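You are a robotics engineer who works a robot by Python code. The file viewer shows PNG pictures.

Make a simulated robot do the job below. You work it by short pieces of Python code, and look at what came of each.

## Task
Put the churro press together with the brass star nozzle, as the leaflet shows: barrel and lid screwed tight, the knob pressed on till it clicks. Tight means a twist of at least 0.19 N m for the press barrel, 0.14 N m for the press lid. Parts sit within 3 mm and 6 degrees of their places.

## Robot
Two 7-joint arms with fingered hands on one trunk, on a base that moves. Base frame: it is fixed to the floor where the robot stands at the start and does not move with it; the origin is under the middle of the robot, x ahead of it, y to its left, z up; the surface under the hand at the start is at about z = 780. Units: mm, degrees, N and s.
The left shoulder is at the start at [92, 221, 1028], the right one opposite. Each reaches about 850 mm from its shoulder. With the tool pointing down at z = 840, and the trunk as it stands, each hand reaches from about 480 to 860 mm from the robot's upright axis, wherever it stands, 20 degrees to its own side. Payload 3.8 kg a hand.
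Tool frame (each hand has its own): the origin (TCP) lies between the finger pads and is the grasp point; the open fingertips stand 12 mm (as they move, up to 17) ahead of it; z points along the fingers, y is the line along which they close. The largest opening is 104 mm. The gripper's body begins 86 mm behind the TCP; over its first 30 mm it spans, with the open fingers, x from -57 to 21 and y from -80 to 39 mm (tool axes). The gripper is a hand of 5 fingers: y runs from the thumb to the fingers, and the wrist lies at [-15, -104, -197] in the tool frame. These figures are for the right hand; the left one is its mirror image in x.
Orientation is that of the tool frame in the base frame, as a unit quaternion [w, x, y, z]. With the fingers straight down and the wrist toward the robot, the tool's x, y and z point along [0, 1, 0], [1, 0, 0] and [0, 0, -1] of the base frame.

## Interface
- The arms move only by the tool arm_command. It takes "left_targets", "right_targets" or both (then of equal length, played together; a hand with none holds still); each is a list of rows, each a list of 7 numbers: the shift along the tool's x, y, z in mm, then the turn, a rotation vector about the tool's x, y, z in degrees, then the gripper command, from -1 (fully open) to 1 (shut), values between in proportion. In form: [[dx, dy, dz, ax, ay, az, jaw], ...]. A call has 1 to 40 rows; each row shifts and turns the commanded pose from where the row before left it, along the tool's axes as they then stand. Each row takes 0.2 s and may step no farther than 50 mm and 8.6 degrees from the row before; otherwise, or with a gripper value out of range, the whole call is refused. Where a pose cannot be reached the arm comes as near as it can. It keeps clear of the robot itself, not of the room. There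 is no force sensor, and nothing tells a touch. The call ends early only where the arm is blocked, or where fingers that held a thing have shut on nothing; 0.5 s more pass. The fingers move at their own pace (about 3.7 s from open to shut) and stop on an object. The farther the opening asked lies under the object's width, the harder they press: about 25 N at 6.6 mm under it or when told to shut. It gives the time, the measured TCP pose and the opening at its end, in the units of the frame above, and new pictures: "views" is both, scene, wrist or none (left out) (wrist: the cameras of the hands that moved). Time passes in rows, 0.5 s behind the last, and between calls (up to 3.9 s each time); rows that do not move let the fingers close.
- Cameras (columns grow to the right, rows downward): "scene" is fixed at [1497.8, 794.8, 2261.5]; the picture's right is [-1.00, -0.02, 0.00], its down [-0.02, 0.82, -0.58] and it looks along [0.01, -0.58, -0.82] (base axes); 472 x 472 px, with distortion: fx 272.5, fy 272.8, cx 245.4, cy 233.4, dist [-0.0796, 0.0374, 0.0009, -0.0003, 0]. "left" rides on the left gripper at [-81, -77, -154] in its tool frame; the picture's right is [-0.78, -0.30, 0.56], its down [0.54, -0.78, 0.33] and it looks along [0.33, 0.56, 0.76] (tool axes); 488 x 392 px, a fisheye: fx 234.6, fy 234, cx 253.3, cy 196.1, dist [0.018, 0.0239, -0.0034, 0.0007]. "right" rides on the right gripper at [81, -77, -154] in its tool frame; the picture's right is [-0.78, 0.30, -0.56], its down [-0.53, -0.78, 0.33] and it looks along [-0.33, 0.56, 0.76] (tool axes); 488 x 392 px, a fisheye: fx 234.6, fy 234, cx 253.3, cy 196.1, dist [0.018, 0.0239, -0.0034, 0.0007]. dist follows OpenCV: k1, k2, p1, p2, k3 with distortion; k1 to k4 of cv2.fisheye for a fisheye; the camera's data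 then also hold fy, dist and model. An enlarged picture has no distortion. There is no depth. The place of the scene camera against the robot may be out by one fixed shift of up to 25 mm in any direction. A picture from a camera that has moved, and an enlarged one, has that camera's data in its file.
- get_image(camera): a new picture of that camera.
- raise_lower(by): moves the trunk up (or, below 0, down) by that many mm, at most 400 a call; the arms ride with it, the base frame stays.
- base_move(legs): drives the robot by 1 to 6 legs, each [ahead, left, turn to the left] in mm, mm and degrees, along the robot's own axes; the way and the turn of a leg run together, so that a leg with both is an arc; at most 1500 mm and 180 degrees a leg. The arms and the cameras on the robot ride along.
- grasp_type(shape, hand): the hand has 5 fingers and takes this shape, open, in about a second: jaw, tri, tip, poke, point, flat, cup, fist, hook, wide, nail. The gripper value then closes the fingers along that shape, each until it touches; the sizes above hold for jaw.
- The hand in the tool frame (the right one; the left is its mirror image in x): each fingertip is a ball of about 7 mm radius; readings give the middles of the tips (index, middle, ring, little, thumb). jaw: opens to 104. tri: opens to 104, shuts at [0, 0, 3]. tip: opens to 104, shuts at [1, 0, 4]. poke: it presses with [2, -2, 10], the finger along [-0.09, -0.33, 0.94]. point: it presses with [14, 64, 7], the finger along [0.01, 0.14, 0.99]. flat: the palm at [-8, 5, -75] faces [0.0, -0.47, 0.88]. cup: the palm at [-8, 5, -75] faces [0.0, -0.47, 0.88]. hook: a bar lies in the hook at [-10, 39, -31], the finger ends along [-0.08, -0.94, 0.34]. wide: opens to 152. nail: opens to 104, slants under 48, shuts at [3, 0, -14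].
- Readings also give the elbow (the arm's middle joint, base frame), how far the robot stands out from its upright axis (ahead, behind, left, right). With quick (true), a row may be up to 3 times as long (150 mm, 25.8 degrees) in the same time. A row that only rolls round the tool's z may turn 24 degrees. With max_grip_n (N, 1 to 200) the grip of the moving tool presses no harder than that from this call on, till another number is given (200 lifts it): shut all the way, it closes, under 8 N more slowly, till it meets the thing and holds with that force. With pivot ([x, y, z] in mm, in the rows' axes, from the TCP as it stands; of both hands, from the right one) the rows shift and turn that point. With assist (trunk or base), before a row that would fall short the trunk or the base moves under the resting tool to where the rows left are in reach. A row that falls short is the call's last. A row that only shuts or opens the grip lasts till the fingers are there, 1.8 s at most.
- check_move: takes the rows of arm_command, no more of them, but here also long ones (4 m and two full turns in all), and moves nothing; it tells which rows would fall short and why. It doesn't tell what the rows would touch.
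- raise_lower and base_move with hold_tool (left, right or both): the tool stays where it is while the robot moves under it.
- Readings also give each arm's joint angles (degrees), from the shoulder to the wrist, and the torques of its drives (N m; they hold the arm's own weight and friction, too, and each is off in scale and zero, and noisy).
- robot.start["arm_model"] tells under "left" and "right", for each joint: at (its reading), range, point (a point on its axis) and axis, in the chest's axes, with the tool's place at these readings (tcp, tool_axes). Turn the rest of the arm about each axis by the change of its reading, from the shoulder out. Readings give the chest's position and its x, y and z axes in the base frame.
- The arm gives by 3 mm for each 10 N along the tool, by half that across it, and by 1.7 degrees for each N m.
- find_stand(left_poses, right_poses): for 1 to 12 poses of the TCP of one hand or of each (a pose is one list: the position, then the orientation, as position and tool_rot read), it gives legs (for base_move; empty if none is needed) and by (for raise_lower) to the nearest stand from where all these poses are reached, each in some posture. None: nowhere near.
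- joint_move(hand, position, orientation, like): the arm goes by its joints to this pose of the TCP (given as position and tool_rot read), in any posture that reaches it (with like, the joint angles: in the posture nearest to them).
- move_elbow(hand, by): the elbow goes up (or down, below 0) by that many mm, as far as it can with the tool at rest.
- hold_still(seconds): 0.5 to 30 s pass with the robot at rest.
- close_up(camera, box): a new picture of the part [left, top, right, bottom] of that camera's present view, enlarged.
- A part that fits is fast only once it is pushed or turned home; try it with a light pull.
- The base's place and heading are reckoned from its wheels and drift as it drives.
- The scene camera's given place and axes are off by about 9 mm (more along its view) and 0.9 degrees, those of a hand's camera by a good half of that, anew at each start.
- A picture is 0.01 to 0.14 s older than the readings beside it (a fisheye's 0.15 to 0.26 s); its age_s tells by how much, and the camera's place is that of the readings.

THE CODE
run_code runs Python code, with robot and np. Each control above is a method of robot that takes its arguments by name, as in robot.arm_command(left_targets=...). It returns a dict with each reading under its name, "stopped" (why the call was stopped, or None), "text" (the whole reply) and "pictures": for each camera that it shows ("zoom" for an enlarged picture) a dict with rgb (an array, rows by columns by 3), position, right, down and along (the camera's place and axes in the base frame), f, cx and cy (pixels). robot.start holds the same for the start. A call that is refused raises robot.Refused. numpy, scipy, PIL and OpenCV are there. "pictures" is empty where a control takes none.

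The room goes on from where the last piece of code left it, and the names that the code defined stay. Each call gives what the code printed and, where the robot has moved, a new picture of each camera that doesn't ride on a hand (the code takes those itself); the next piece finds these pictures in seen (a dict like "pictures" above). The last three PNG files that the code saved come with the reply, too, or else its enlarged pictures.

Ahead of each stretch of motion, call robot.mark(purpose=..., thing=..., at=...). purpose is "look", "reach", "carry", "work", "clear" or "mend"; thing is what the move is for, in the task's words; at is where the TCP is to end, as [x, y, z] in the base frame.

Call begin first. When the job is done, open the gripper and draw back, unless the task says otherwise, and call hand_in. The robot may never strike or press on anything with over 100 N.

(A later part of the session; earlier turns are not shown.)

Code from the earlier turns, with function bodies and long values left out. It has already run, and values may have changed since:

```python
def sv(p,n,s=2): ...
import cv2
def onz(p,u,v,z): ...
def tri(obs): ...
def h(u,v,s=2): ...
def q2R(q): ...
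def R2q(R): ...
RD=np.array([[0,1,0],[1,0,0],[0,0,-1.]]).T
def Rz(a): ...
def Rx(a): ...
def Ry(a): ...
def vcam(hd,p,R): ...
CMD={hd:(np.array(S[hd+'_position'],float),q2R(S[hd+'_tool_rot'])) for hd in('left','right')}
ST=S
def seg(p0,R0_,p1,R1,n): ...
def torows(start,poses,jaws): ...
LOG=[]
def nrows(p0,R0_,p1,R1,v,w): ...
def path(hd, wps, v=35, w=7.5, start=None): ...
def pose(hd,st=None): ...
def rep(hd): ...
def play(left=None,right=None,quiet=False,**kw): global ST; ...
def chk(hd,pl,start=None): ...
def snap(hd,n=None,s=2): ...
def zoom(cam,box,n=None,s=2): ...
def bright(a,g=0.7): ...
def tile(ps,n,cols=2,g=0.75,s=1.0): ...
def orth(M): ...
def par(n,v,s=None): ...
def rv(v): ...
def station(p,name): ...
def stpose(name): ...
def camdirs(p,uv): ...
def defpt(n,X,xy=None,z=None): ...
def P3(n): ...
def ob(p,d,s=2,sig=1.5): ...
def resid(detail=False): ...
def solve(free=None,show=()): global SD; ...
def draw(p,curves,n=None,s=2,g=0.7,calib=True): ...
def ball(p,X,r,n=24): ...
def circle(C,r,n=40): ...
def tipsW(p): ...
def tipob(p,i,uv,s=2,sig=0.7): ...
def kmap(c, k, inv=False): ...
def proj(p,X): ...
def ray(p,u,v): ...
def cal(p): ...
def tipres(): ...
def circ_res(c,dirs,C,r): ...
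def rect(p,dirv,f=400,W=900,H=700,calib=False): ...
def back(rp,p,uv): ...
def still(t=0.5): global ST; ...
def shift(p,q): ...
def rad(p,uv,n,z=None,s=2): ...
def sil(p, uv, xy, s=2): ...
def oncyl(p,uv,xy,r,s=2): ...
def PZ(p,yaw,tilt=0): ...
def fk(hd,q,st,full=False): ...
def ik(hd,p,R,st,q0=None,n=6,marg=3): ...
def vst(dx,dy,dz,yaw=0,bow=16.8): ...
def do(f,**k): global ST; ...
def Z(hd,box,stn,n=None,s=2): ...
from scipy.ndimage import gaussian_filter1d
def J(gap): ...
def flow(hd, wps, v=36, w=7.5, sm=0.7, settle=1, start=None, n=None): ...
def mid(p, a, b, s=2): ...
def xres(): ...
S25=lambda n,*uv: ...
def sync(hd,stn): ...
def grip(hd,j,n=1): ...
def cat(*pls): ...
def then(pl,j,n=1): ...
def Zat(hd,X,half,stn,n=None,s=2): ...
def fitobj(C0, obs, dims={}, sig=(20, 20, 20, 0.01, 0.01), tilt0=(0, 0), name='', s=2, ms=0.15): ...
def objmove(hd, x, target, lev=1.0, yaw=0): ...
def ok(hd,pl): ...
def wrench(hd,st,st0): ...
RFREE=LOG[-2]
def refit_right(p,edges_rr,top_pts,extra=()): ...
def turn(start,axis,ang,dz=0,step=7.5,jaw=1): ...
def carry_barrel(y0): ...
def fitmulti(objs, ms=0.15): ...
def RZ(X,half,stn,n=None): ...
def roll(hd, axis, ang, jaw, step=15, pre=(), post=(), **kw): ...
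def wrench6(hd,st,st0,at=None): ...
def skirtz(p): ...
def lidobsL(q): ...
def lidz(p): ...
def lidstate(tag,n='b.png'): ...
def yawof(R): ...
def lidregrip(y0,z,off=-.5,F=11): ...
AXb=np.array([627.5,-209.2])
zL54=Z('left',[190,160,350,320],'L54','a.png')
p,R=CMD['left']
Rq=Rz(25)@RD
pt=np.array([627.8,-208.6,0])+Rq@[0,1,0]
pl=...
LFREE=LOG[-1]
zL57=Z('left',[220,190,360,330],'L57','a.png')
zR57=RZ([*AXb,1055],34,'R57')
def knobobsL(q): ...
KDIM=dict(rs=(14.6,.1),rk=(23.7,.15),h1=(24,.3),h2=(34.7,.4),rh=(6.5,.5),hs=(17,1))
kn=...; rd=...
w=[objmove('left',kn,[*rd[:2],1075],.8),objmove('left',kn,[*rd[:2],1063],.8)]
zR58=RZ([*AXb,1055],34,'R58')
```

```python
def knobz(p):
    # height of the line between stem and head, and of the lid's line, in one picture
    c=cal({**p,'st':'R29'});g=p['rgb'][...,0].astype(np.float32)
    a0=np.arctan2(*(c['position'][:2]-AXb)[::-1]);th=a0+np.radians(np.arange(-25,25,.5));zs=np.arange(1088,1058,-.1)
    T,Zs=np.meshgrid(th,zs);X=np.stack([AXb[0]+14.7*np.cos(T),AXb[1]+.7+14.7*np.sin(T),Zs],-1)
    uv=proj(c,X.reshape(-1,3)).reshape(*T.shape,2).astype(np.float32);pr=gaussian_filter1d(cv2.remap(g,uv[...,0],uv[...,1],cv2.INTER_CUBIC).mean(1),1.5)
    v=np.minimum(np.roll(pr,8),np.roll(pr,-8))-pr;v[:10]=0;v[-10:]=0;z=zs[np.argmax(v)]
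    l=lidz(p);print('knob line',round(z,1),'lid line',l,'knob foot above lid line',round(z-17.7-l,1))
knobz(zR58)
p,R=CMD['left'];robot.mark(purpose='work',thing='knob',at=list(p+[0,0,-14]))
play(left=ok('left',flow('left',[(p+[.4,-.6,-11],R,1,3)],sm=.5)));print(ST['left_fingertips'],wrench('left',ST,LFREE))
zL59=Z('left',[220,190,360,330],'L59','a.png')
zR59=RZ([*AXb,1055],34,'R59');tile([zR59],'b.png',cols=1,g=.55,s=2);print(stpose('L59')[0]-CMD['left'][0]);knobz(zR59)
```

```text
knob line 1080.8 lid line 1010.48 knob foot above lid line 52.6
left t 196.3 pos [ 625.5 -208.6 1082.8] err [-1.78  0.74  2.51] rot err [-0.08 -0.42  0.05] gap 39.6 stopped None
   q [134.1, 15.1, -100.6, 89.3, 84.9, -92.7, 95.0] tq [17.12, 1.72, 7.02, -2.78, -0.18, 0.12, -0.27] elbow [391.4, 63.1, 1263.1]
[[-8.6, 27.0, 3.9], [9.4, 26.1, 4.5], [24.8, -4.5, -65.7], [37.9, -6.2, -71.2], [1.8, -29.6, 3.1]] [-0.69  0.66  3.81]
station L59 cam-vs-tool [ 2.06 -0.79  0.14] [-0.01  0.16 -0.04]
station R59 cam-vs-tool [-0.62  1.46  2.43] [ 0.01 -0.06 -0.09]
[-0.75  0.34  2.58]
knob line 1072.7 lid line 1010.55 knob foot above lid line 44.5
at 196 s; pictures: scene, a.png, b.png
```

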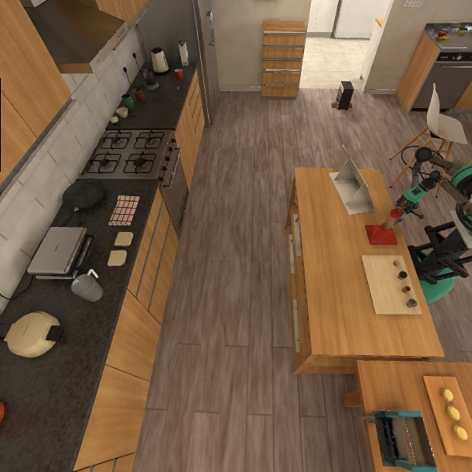

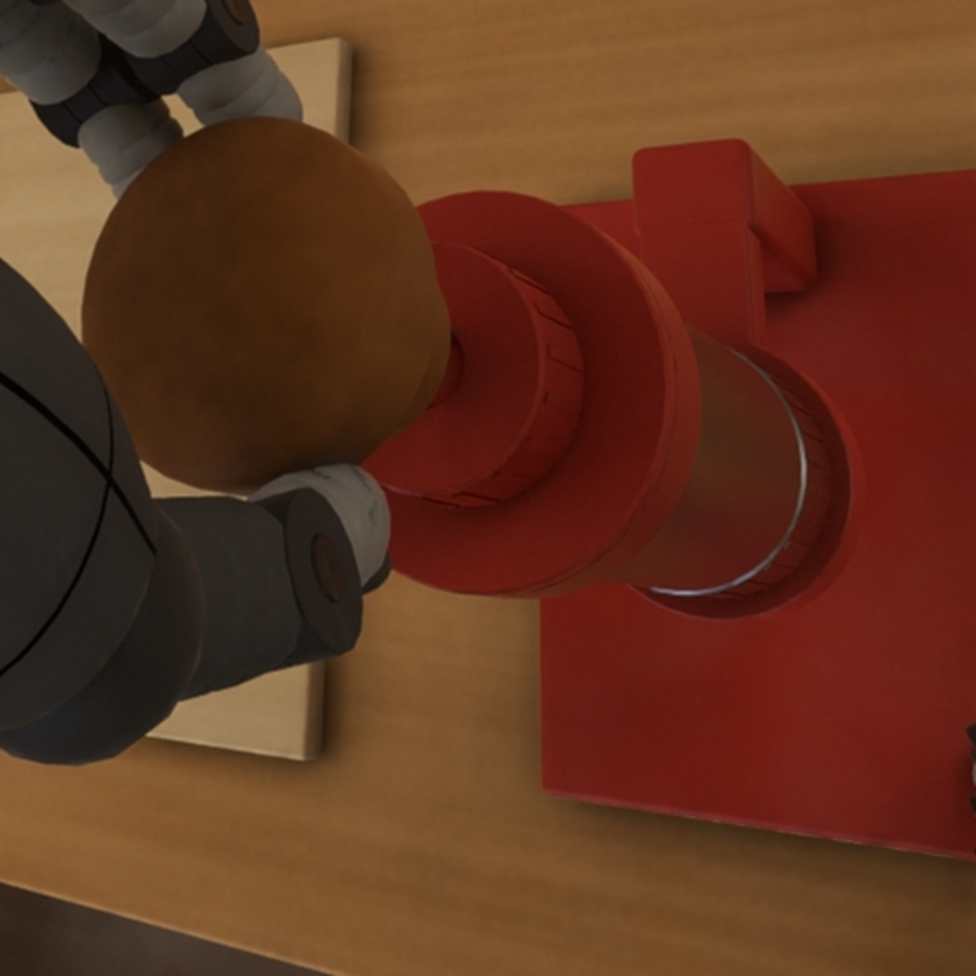

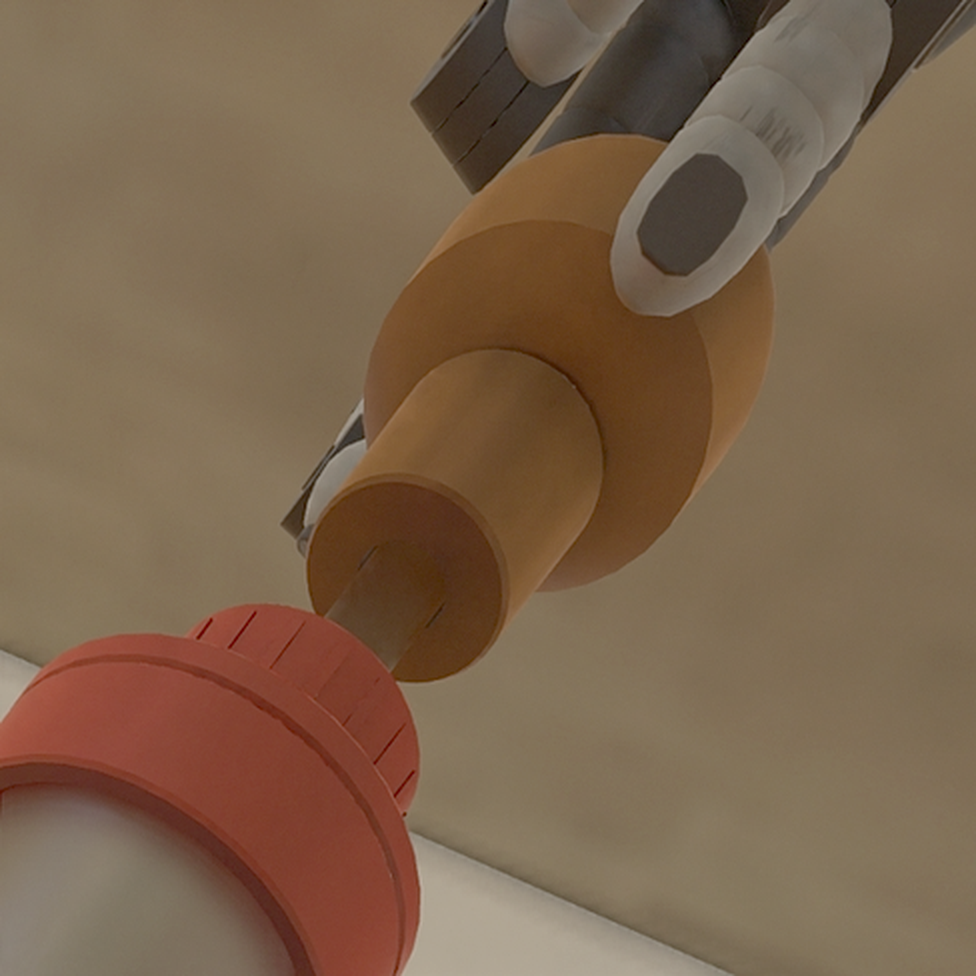

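```python
p,R=CMD['left']
play(left=ok('left',flow('left',[(p+[0,0,-4.5],R,1,1.5)],sm=.5)),max_grip_n=22);print(ST['left_fingertips'],wrench('left',ST,LFREE))
zL60=Z('left',[220,190,360,330],'L60','a.png')
zR60=RZ([*AXb,1055],34,'R60');tile([zR60],'b.png',cols=1,g=.55,s=2);print(stpose('L60')[0]-CMD['left'][0]);knobz(zR60)
```

```text
left t 197.8 pos [ 627.2 -208.1 1083. ] err [-0.08  1.24  7.21] rot err [-0.22 -0.2   0.04] gap 38.0 stopped None
   q [134.0, 15.4, -100.4, 89.6, 84.8, -92.6, 95.1] tq [12.01, 0.31, 4.02, -0.75, 0.31, -0.08, -0.35] elbow [389.2, 66.6, 1264.8]
[[-8.6, 27.0, 3.9], [9.4, 26.1, 4.5], [24.8, -4.5, -65.7], [37.9, -6.2, -71.2], [-0.1, -27.8, 3.2]] [-2.23 -0.15 13.32]
station L60 cam-vs-tool [-0.86 -0.22  0.8 ] [-0.09  0.01  0.05]
station R60 cam-vs-tool [0.9  0.82 0.47] [0.02 0.07 0.01]
[-0.51  1.13  7.61]
knob line 1076.5 lid line 1014.71 knob foot above lid line 44.1
at 198 s; pictures: scene, a.png, b.png
```

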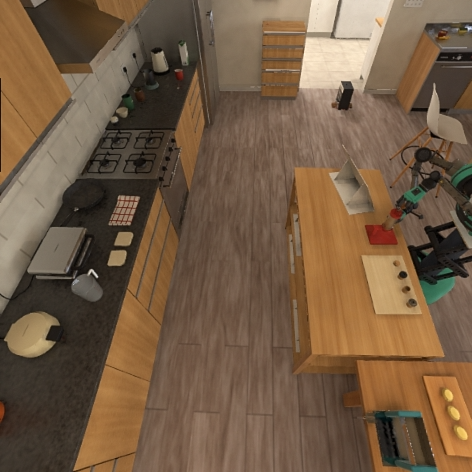

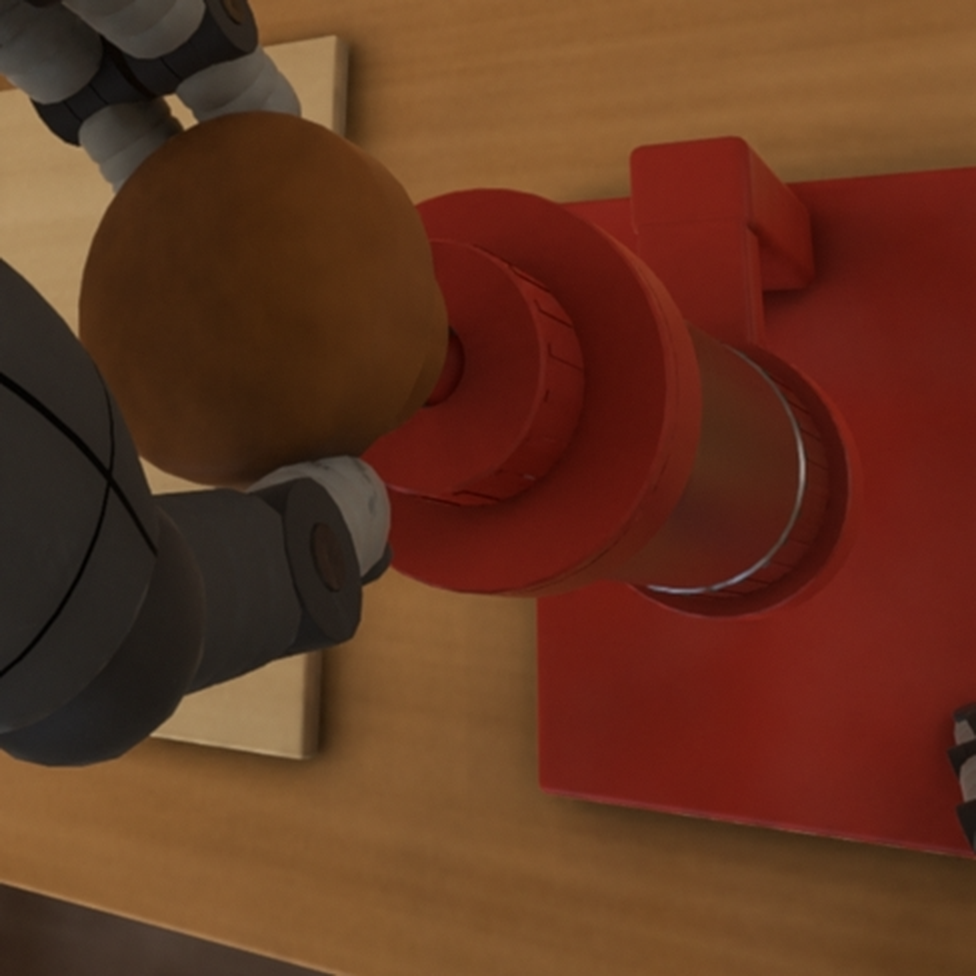

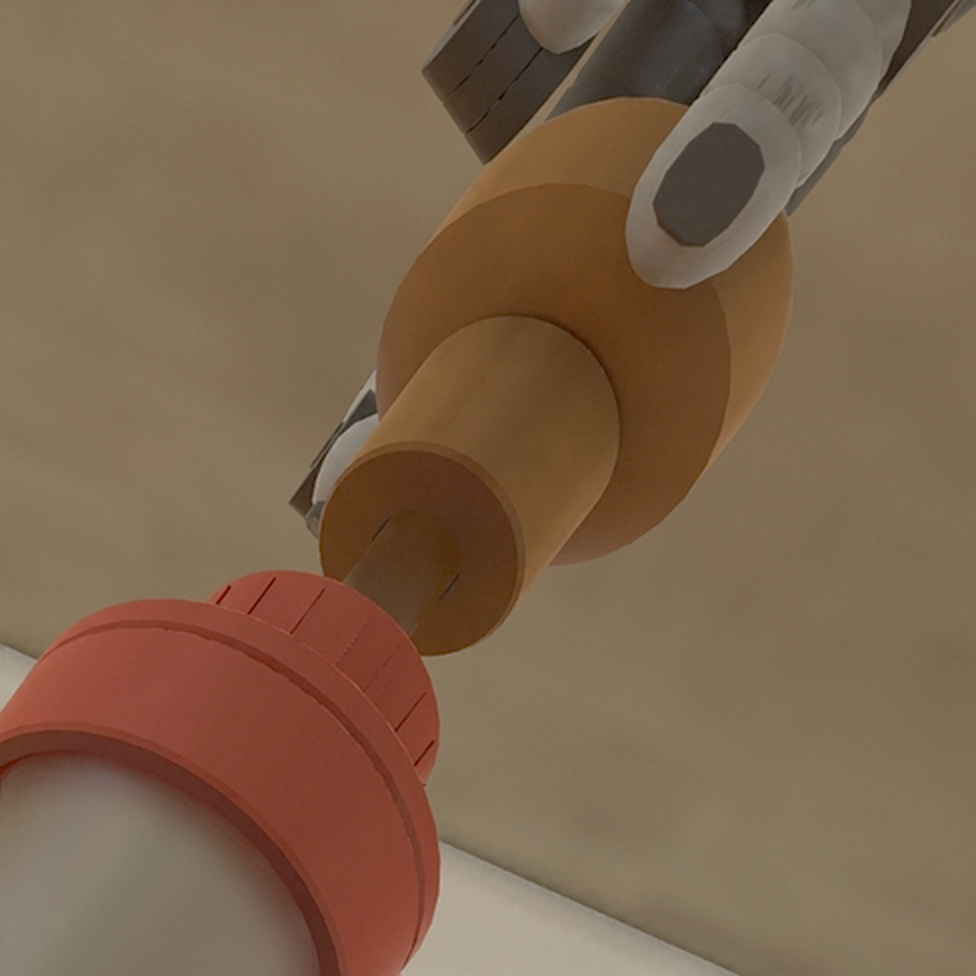

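```python
rep('right');print(ST['right_fingertips'],wrench('right',ST,RFREE),ST['chest position'])
p,R=CMD['left']
play(left=ok('left',flow('left',[(p+[0,0,-5],R,1,1.5)],sm=.5)),max_grip_n=25);print(ST['left_fingertips'],wrench('left',ST,LFREE));rep('right')
zL61=Z('left',[220,190,360,330],'L61','a.png')
zR61=RZ([*AXb,1055],34,'R61');tile([zR61],'b.png',cols=1,g=.55,s=2);print(stpose('L61')[0]-CMD['left'][0]);knobz(zR61)
```

```text
right t 197.8 pos [ 566.  -261.4  801.7] err [0.  0.6 1.7] rot err [ 0.21 -0.21 -0.05] gap 0.0 stopped None
   q [-66.3, 143.9, 25.2, 122.9, -48.8, -64.5, 144.7] tq [10.73, 1.68, 3.21, 1.1, -0.12, 0.07, 0.0] elbow [393.6, -589.8, 1137.9]
[[2.1, 4.6, 4.6], [-9.1, -3.1, -46.2], [-25.4, -7.6, -55.4], [-38.1, -9.0, -62.2], [6.1, -3.0, -41.1]] [0.6  0.55 4.03] [108.2, -205.9, 1117.3]
left t 199.5 pos [ 626.8 -209.3 1072.7] err [-0.48  0.04  1.91] rot err [ 0.04 -0.23  0.14] gap 29.0 stopped None
   q [133.3, 15.4, -101.1, 90.5, 84.0, -92.2, 96.1] tq [18.92, 2.06, 8.03, -2.63, -0.25, 0.1, -0.17] elbow [393.1, 65.1, 1261.9]
[[-8.3, 20.7, 3.6], [8.8, 18.0, 1.3], [24.8, -4.5, -65.7], [37.9, -6.2, -71.2], [-1.6, -17.9, 1.2]] [0.52 1.   0.73]
right t 199.5 pos [ 568.1 -261.5  805.1] err [2.1 0.5 5.1] rot err [ 0.41 -0.39 -0.2 ] gap 0.0 stopped None
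   q [-66.0, 143.7, 25.2, 123.1, -48.8, -64.6, 144.6] tq [8.02, 2.31, 1.19, 2.1, 0.01, 1.25, 0.01] elbow [393.6, -589.8, 1141.5]
station L61 cam-vs-tool [ 0.71  0.09 -0.69] [ 0.11 -0.06 -0.11]
station R61 cam-vs-tool [-0.46  0.06 -0.26] [ 0.11 -0.02  0.01]
[-0.12  0.08  1.57]
knob line 1064.1 lid line 1012.68 knob foot above lid line 33.7
at 199 s; pictures: scene, a.png, b.png
```

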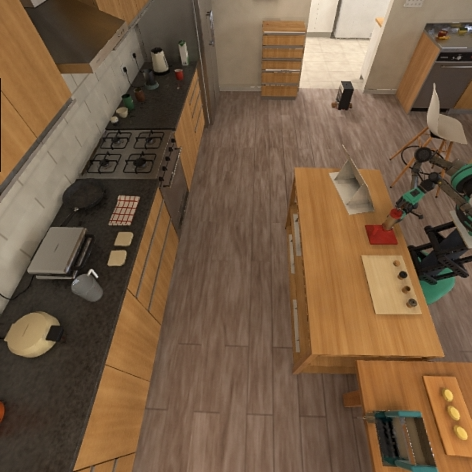

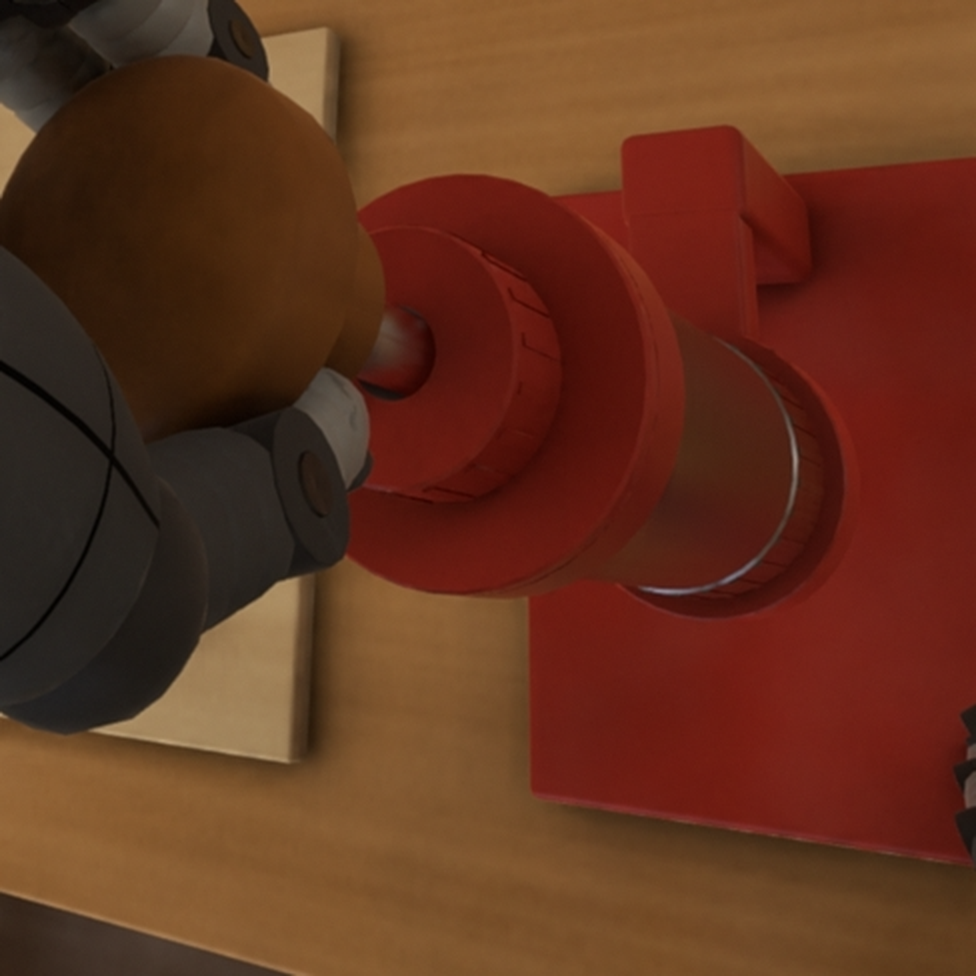

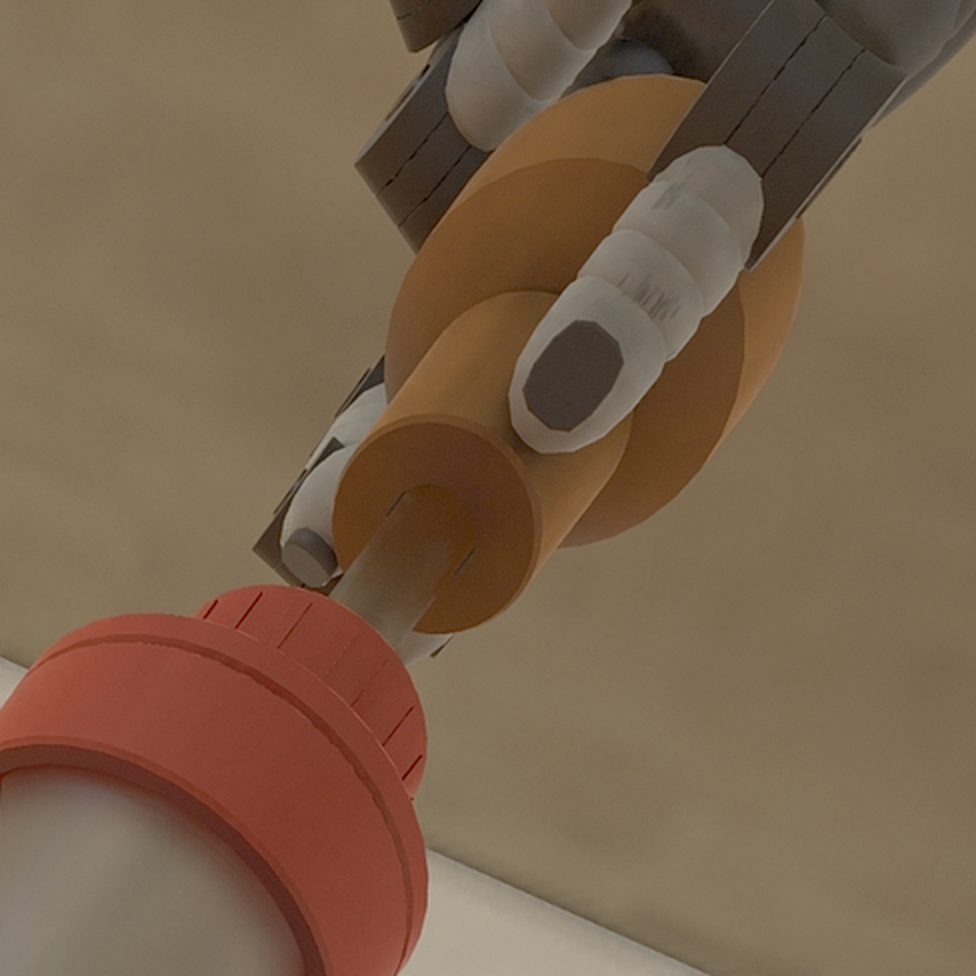

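```python
def footz(p,hole,stn=None):
    return sil(p,hole,np.array([627.5,-209.]))
print(footz(zR61,(433,532)),footz(zR60,(416,559)),footz(zR59,(402,588)),footz(zR58,(441,528)))
p,R=CMD['left'];robot.mark(purpose='work',thing='knob',at=list(p+[0,0,16]))
play(left=ok('left',flow('left',[(p+[0,0,16],R,1,5)],sm=.5)),max_grip_n=14);print(ST['left_fingertips'],wrench('left',ST,LFREE));rep('right')
zL62=Z('left',[200,170,340,310],'L62','a.png')
zR62=RZ([*AXb,1055],34,'R62');tile([zR62],'b.png',cols=1,g=.55,s=2);print(stpose('L62')[0]-CMD['left'][0])
```

```text
(2.0, 1062.5) (0.5, 1055.3) (0.7, 1055.3) (1.1, 1063.9)
left t 201.9 pos [ 626.  -207.9 1086.8] err [-1.28  1.44  0.01] rot err [-0.35  0.02  0.04] gap 28.8 stopped None
   q [135.1, 15.2, -100.8, 89.0, 86.0, -92.6, 94.5] tq [20.27, 2.57, 8.91, -2.76, -0.34, 0.13, -0.19] elbow [388.8, 65.4, 1264.5]
[[-8.4, 19.0, 3.3], [9.2, 17.8, 2.5], [24.8, -4.5, -65.7], [37.9, -6.2, -71.2], [0.5, -19.5, 2.4]] [ 1.36  1.17 -1.82]
right t 201.9 pos [ 566.3 -260.1  804.2] err [0.3 1.9 4.2] rot err [ 0.44 -0.33 -0.06] gap 0.0 stopped None
   q [-65.8, 143.7, 25.2, 123.3, -48.8, -64.5, 144.6] tq [7.99, 1.56, 0.97, 0.65, 0.42, 0.82, -0.1] elbow [396.7, -588.0, 1136.8]
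station L62 cam-vs-tool [ 0.77 -0.01  1.68] [ 0.11  0.01 -0.08]
station R62 cam-vs-tool [1.59 0.6  0.99] [-0.    0.05  0.11]
[-0.89  1.43  0.86]
at 202 s; pictures: scene, a.png, b.png
```

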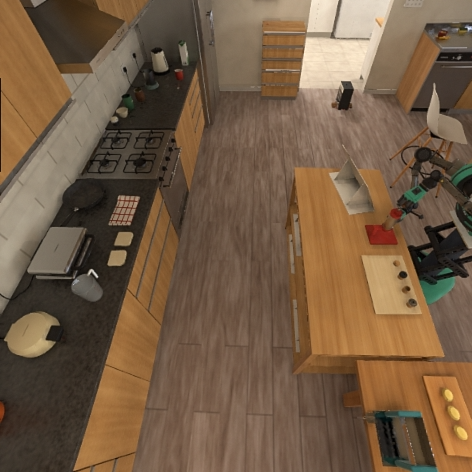

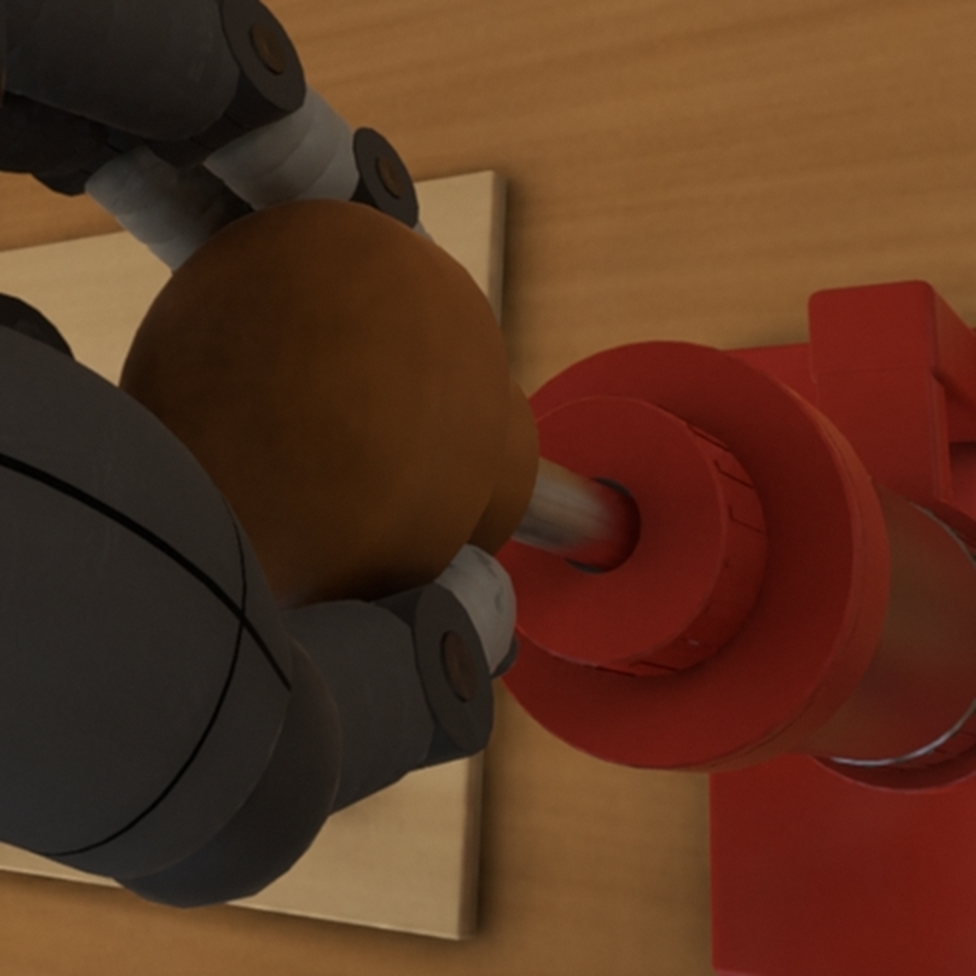

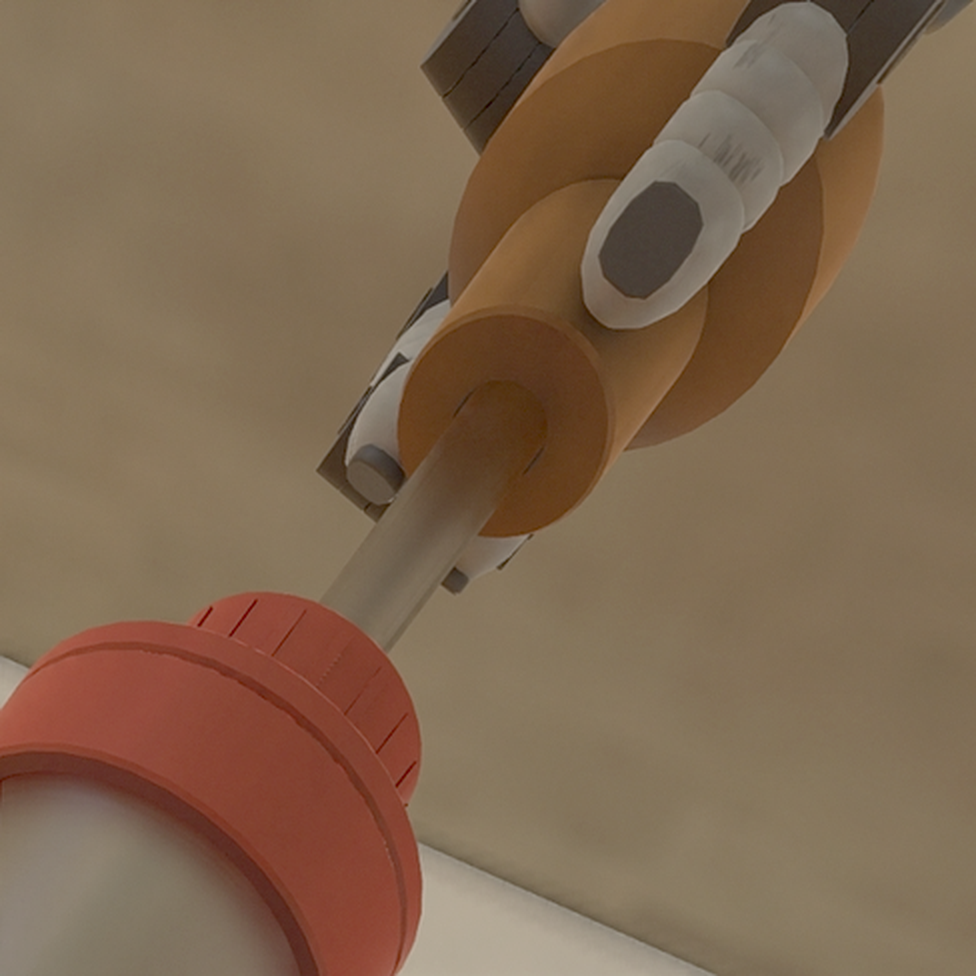

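```python
print(footz(zR62,(500,429)))
p,R=CMD['left'];robot.mark(purpose='work',thing='knob',at=list(p+[0,0,-25]))
play(left=ok('left',flow('left',[(p+[0,0,-18],R,1,8),(p+[0,0,-25.5],R,1,3)],sm=.5)));print(ST['left_fingertips'],wrench('left',ST,LFREE));rep('right')
zL63=Z('left',[200,170,340,310],'L63','a.png')
zR63=RZ([*AXb,1055],34,'R63');tile([zR63],'b.png',cols=1,g=.55,s=2);print(stpose('L63')[0]-CMD['left'][0])
```

```text
(1.2, 1076.2)
left t 203.8 pos [ 625.6 -207.4 1065.6] err [-1.68  1.94  4.31] rot err [-0.15 -0.11 -0.11] gap 29.3 stopped None
   q [133.2, 15.7, -101.8, 91.2, 84.1, -91.3, 96.8] tq [16.74, 1.81, 6.78, -2.06, 0.02, -0.09, -0.32] elbow [396.2, 66.9, 1259.4]
[[-8.4, 19.0, 3.3], [9.2, 17.8, 2.5], [24.8, -4.5, -65.7], [37.9, -6.2, -71.2], [0.5, -19.5, 2.4]] [0.48 0.01 4.46]
right t 203.8 pos [ 566.  -259.7  805.8] err [0.  2.3 5.8] rot err [ 0.44 -0.33 -0.06] gap 0.0 stopped None
   q [-65.8, 143.7, 25.2, 123.3, -48.8, -64.5, 144.6] tq [7.64, 1.52, 0.07, 0.91, 0.5, 1.12, -0.09] elbow [396.7, -588.0, 1136.8]
station L63 cam-vs-tool [ 1.4  -0.77 -0.78] [-0.24 -0.04  0.15]
station R63 cam-vs-tool [1.76 0.65 0.14] [ 0.05 -0.02  0.11]
[-0.98  1.55  3.92]
at 204 s; pictures: scene, a.png, b.png
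```

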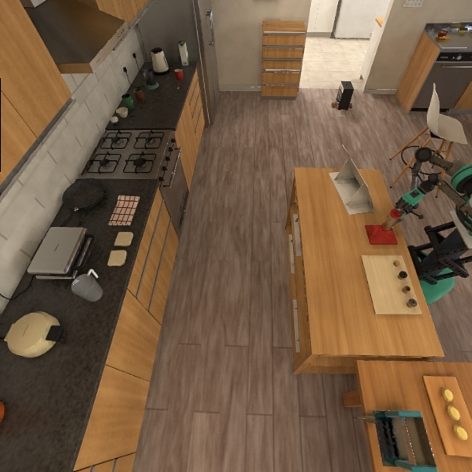

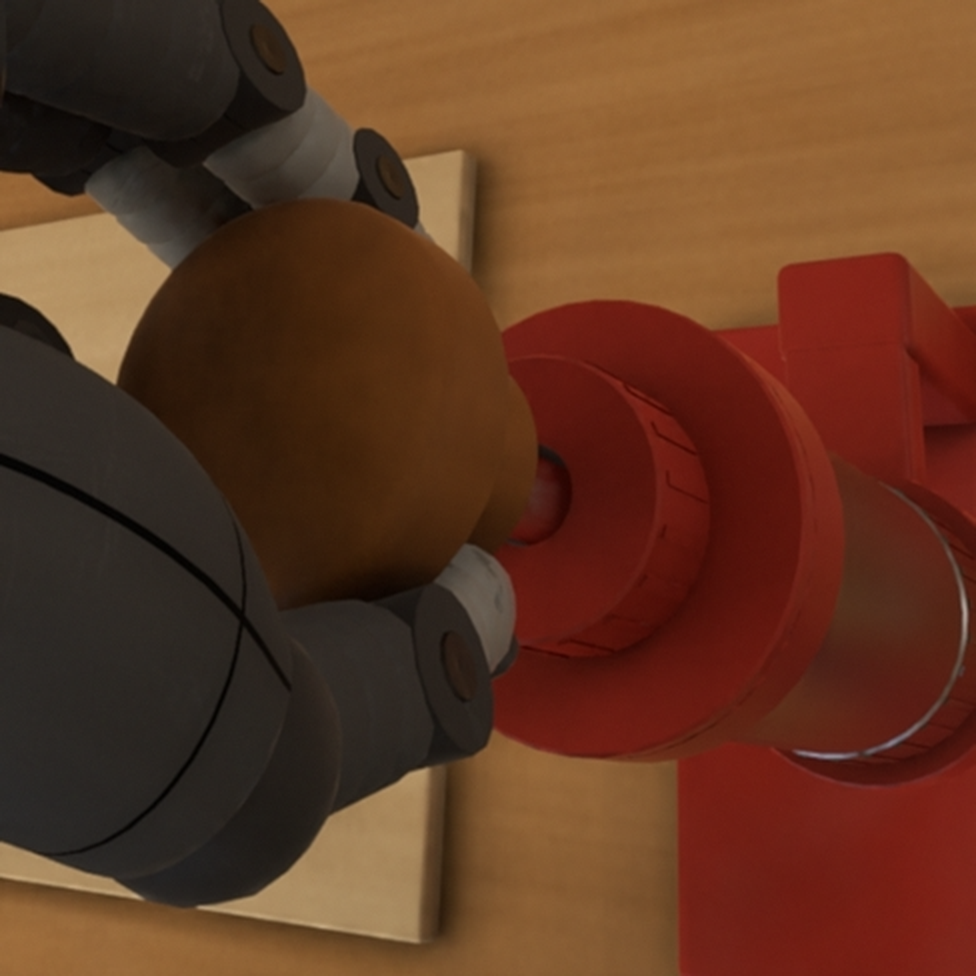

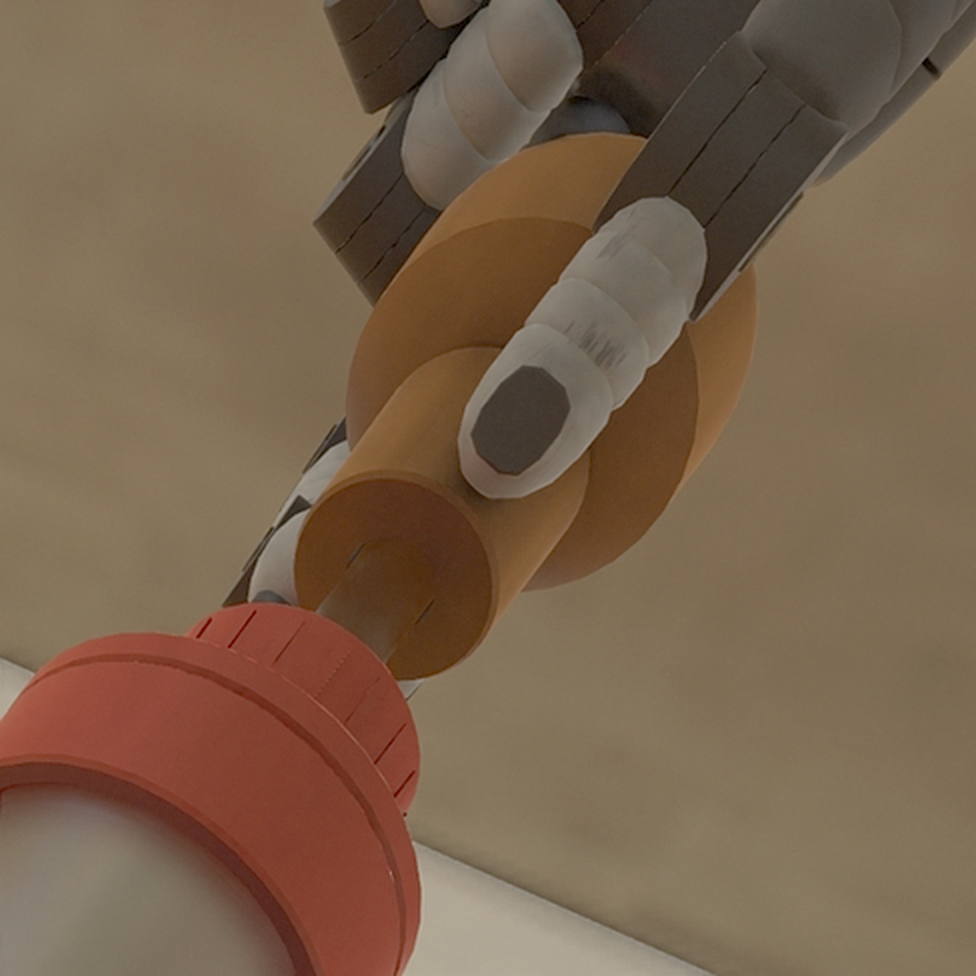

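```python
print(footz(zR63,(390,586)))
p,R=CMD['left'];CMD['left']=(p+[-.9,1.3,.8],R);p,R=CMD['left']
robot.mark(purpose='work',thing='knob',at=[627.5,-208.8,1100])
play(left=grip('left',J(62)),quiet=True);print(ST['left_finger_gap'])
Rq=Rz(25)@RD;pt=np.array([627.5,-208.8,0])
play(left=ok('left',then(flow('left',[(pt+[0,0,1117],Rq,J(62))],v=20,settle=0),J(13),1)));print(ST['left_fingertips']);LFREE=LOG[-1]
zL64=Z('left',[200,170,340,310],'L64','a.png')
zR64=RZ([*AXb,1065],36,'R64');tile([zR64],'b.png',cols=1,g=.55,s=2);print(stpose('L64')[0]-CMD['left'][0])
zR64b=RZ([*AXb,1055],34,'R64');knobz(zR64b)
```

```text
(0.7, 1055.3)
62.3
left t 208.5 pos [ 626.8 -208.6 1116.2] err [-0.7  0.2 -0.8] rot err [-0.25  0.03 -0.09] gap 11.4 stopped None
   q [136.9, 13.8, -99.3, 84.8, 87.8, -94.9, 91.0] tq [18.52, 2.41, 7.74, -3.03, -0.49, 0.08, -0.21] elbow [388.5, 57.7, 1277.1]
[[-9.0, 13.1, 4.0], [8.6, 13.5, 4.2], [24.7, -6.5, -55.7], [36.5, -8.1, -61.9], [-0.1, -13.8, 3.2]]
station L64 cam-vs-tool [-0.35 -0.2  -1.04] [-0.06 -0.08  0.07]
station R64 cam-vs-tool [0.36 0.4  1.92] [-0.   -0.02  0.18]
[-0.87  0.1  -1.32]
knob line 1073.2 lid line 1010.67 knob foot above lid line 44.8
at 208 s; pictures: scene, a.png, b.png
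```

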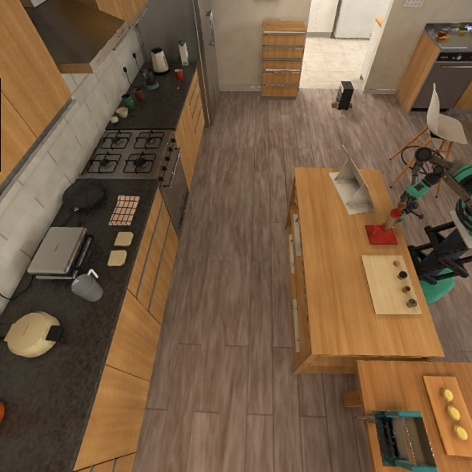

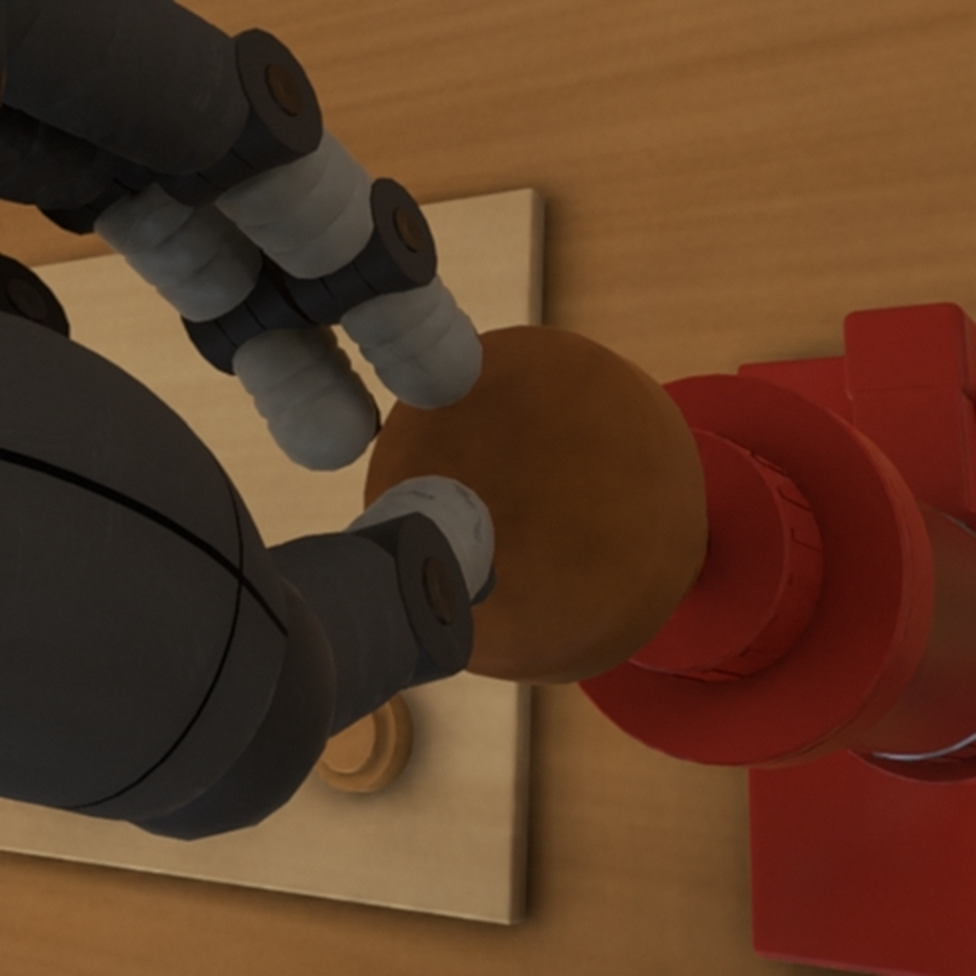

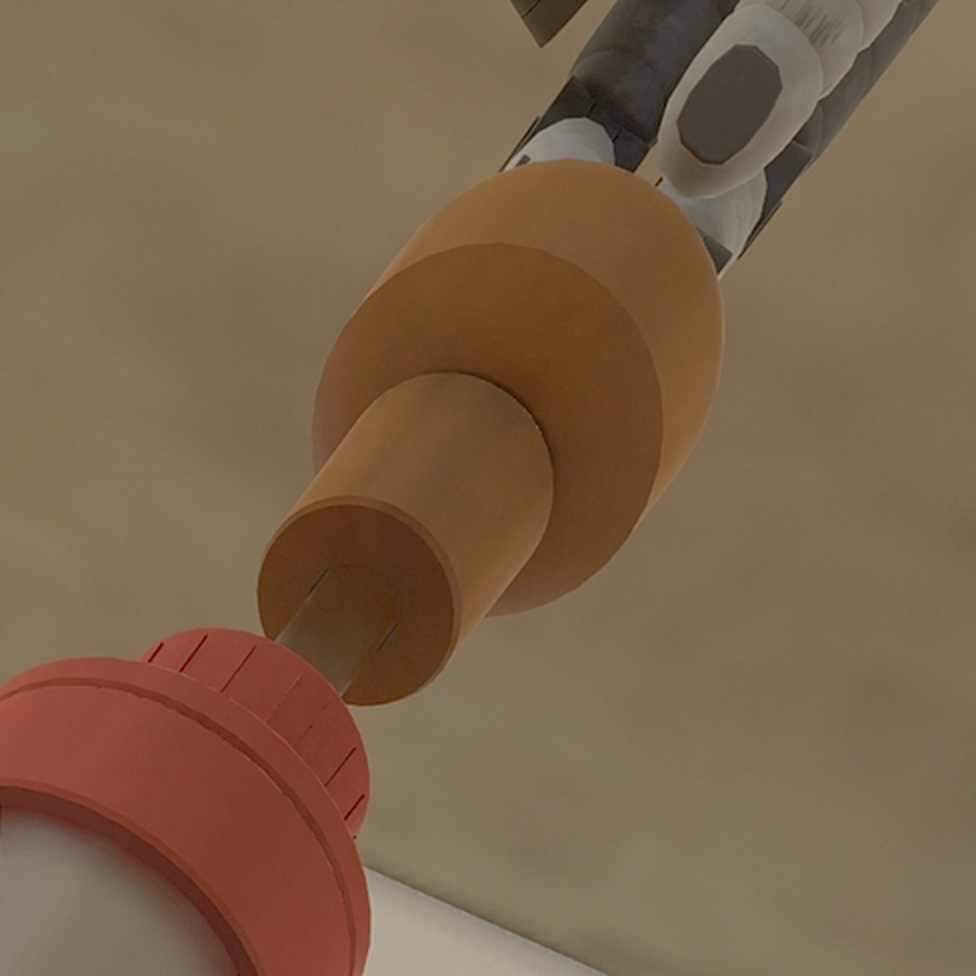

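```python
p,R=CMD['left'];p=p+[.5,0,0]
play(left=ok('left',flow('left',[(p+[0,0,-8],R,J(13),5),(p+[0,0,-23],R,J(13),2.5)],sm=.5)),max_grip_n=25);print(ST['left_fingertips'],wrench('left',ST,LFREE));rep('right')
zL65=Z('left',[200,170,340,310],'L65','a.png')
zR65=RZ([*AXb,1055],34,'R65');tile([zR65],'b.png',cols=1,g=.55,s=2);print(stpose('L65')[0]-CMD['left'][0]);knobz(zR65)
```

```text
left t 211.0 pos [ 627.8 -207.7 1108.1] err [-0.2  1.1 14.1] rot err [-0.65 -0.81  0.  ] gap 15.2 stopped None
   q [135.7, 14.4, -99.5, 86.2, 86.5, -94.0, 92.5] tq [5.95, 0.07, -0.47, 1.27, 1.06, -0.36, -0.44] elbow [387.5, 62.4, 1268.3]
[[-8.6, 10.5, 2.9], [8.4, 14.2, 2.2], [25.1, -7.3, -59.1], [36.2, -7.6, -65.0], [0.2, -12.9, 2.2]] [-4.13 -2.16 25.07]
right t 211.0 pos [ 565.6 -260.   804.4] err [-0.4  2.   4.4] rot err [ 0.42 -0.37  0.03] gap 0.0 stopped None
   q [-66.0, 143.8, 25.2, 123.1, -48.8, -64.5, 144.7] tq [8.65, 1.18, 0.51, 0.94, 0.46, 0.87, -0.14] elbow [394.2, -589.5, 1139.3]
station L65 cam-vs-tool [-0.93 -1.11 -0.63] [ 0.04  0.04 -0.03]
station R65 cam-vs-tool [0.86 0.14 0.53] [-0.05 -0.03 -0.08]
[-0.67  0.54 13.78]
knob line 1072.2 lid line 1010.04 knob foot above lid line 44.5
at 211 s; pictures: scene, a.png, b.png
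```

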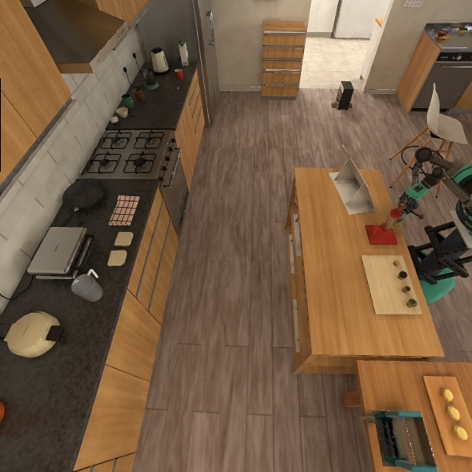

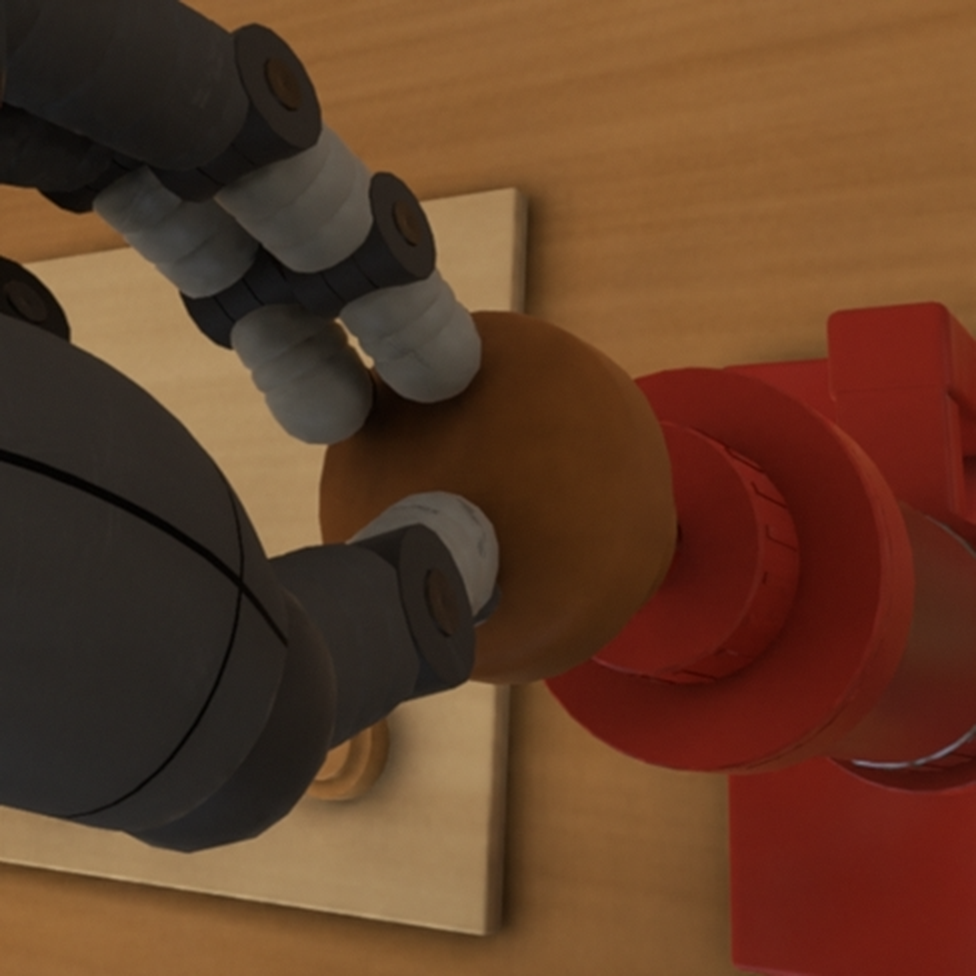

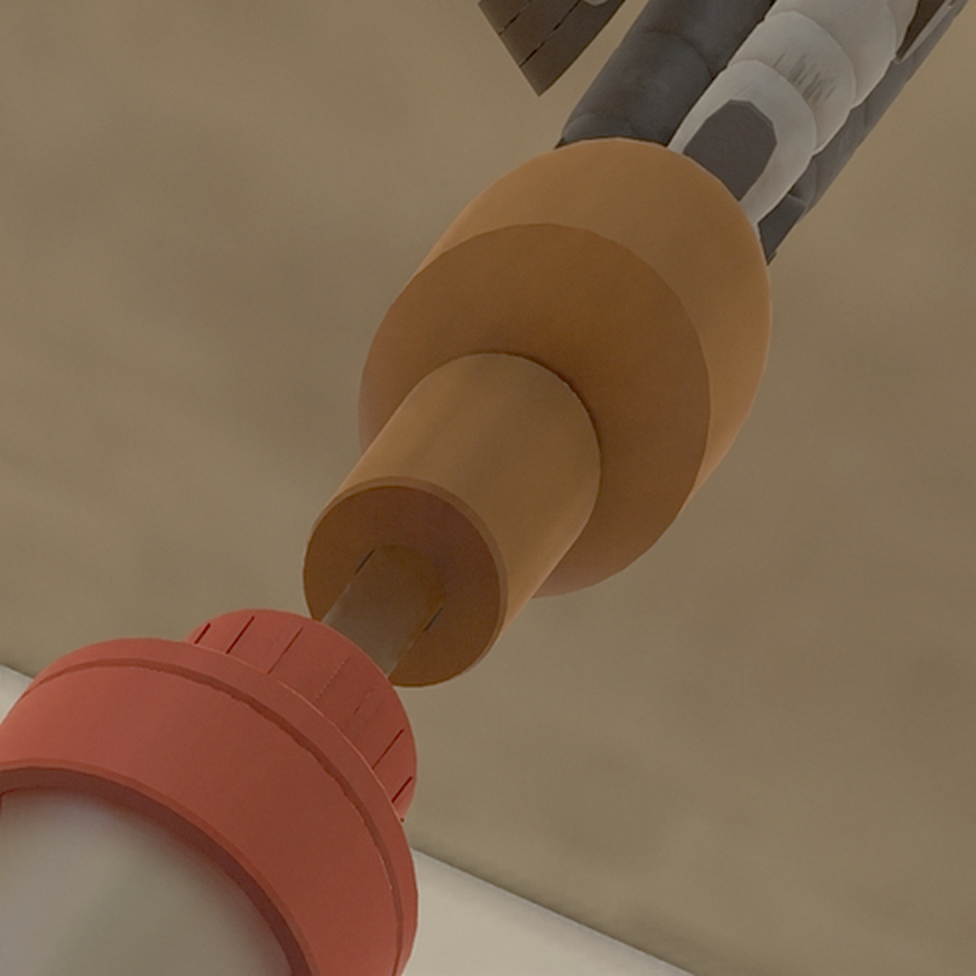

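```python
print(CMD)
rep('left'); rep('right')
```

```text
{'left': (array([ 628. , -208.8, 1094. ]), array([[-0.42,  0.91,  0.  ],
       [ 0.91,  0.42,  0.  ],
       [ 0.  ,  0.  , -1.  ]])), 'right': (array([ 566., -262.,  800.]), array([[-0.59,  0.58,  0.56],
       [ 0.81,  0.42,  0.41],
       [ 0.  ,  0.69, -0.72]]))}
left t 211.0 pos [ 627.8 -207.7 1108.1] err [-0.2  1.1 14.1] rot err [-0.65 -0.81  0.  ] gap 15.2 stopped None
   q [135.7, 14.4, -99.5, 86.2, 86.5, -94.0, 92.5] tq [5.95, 0.07, -0.47, 1.27, 1.06, -0.36, -0.44] elbow [387.5, 62.4, 1268.3]
right t 211.0 pos [ 565.6 -260.   804.4] err [-0.4  2.   4.4] rot err [ 0.42 -0.37  0.03] gap 0.0 stopped None
   q [-66.0, 143.8, 25.2, 123.1, -48.8, -64.5, 144.7] tq [8.65, 1.18, 0.51, 0.94, 0.46, 0.87, -0.14] elbow [394.2, -589.5, 1139.3]
at 211 s; pictures: none, as the robot has not moved
```

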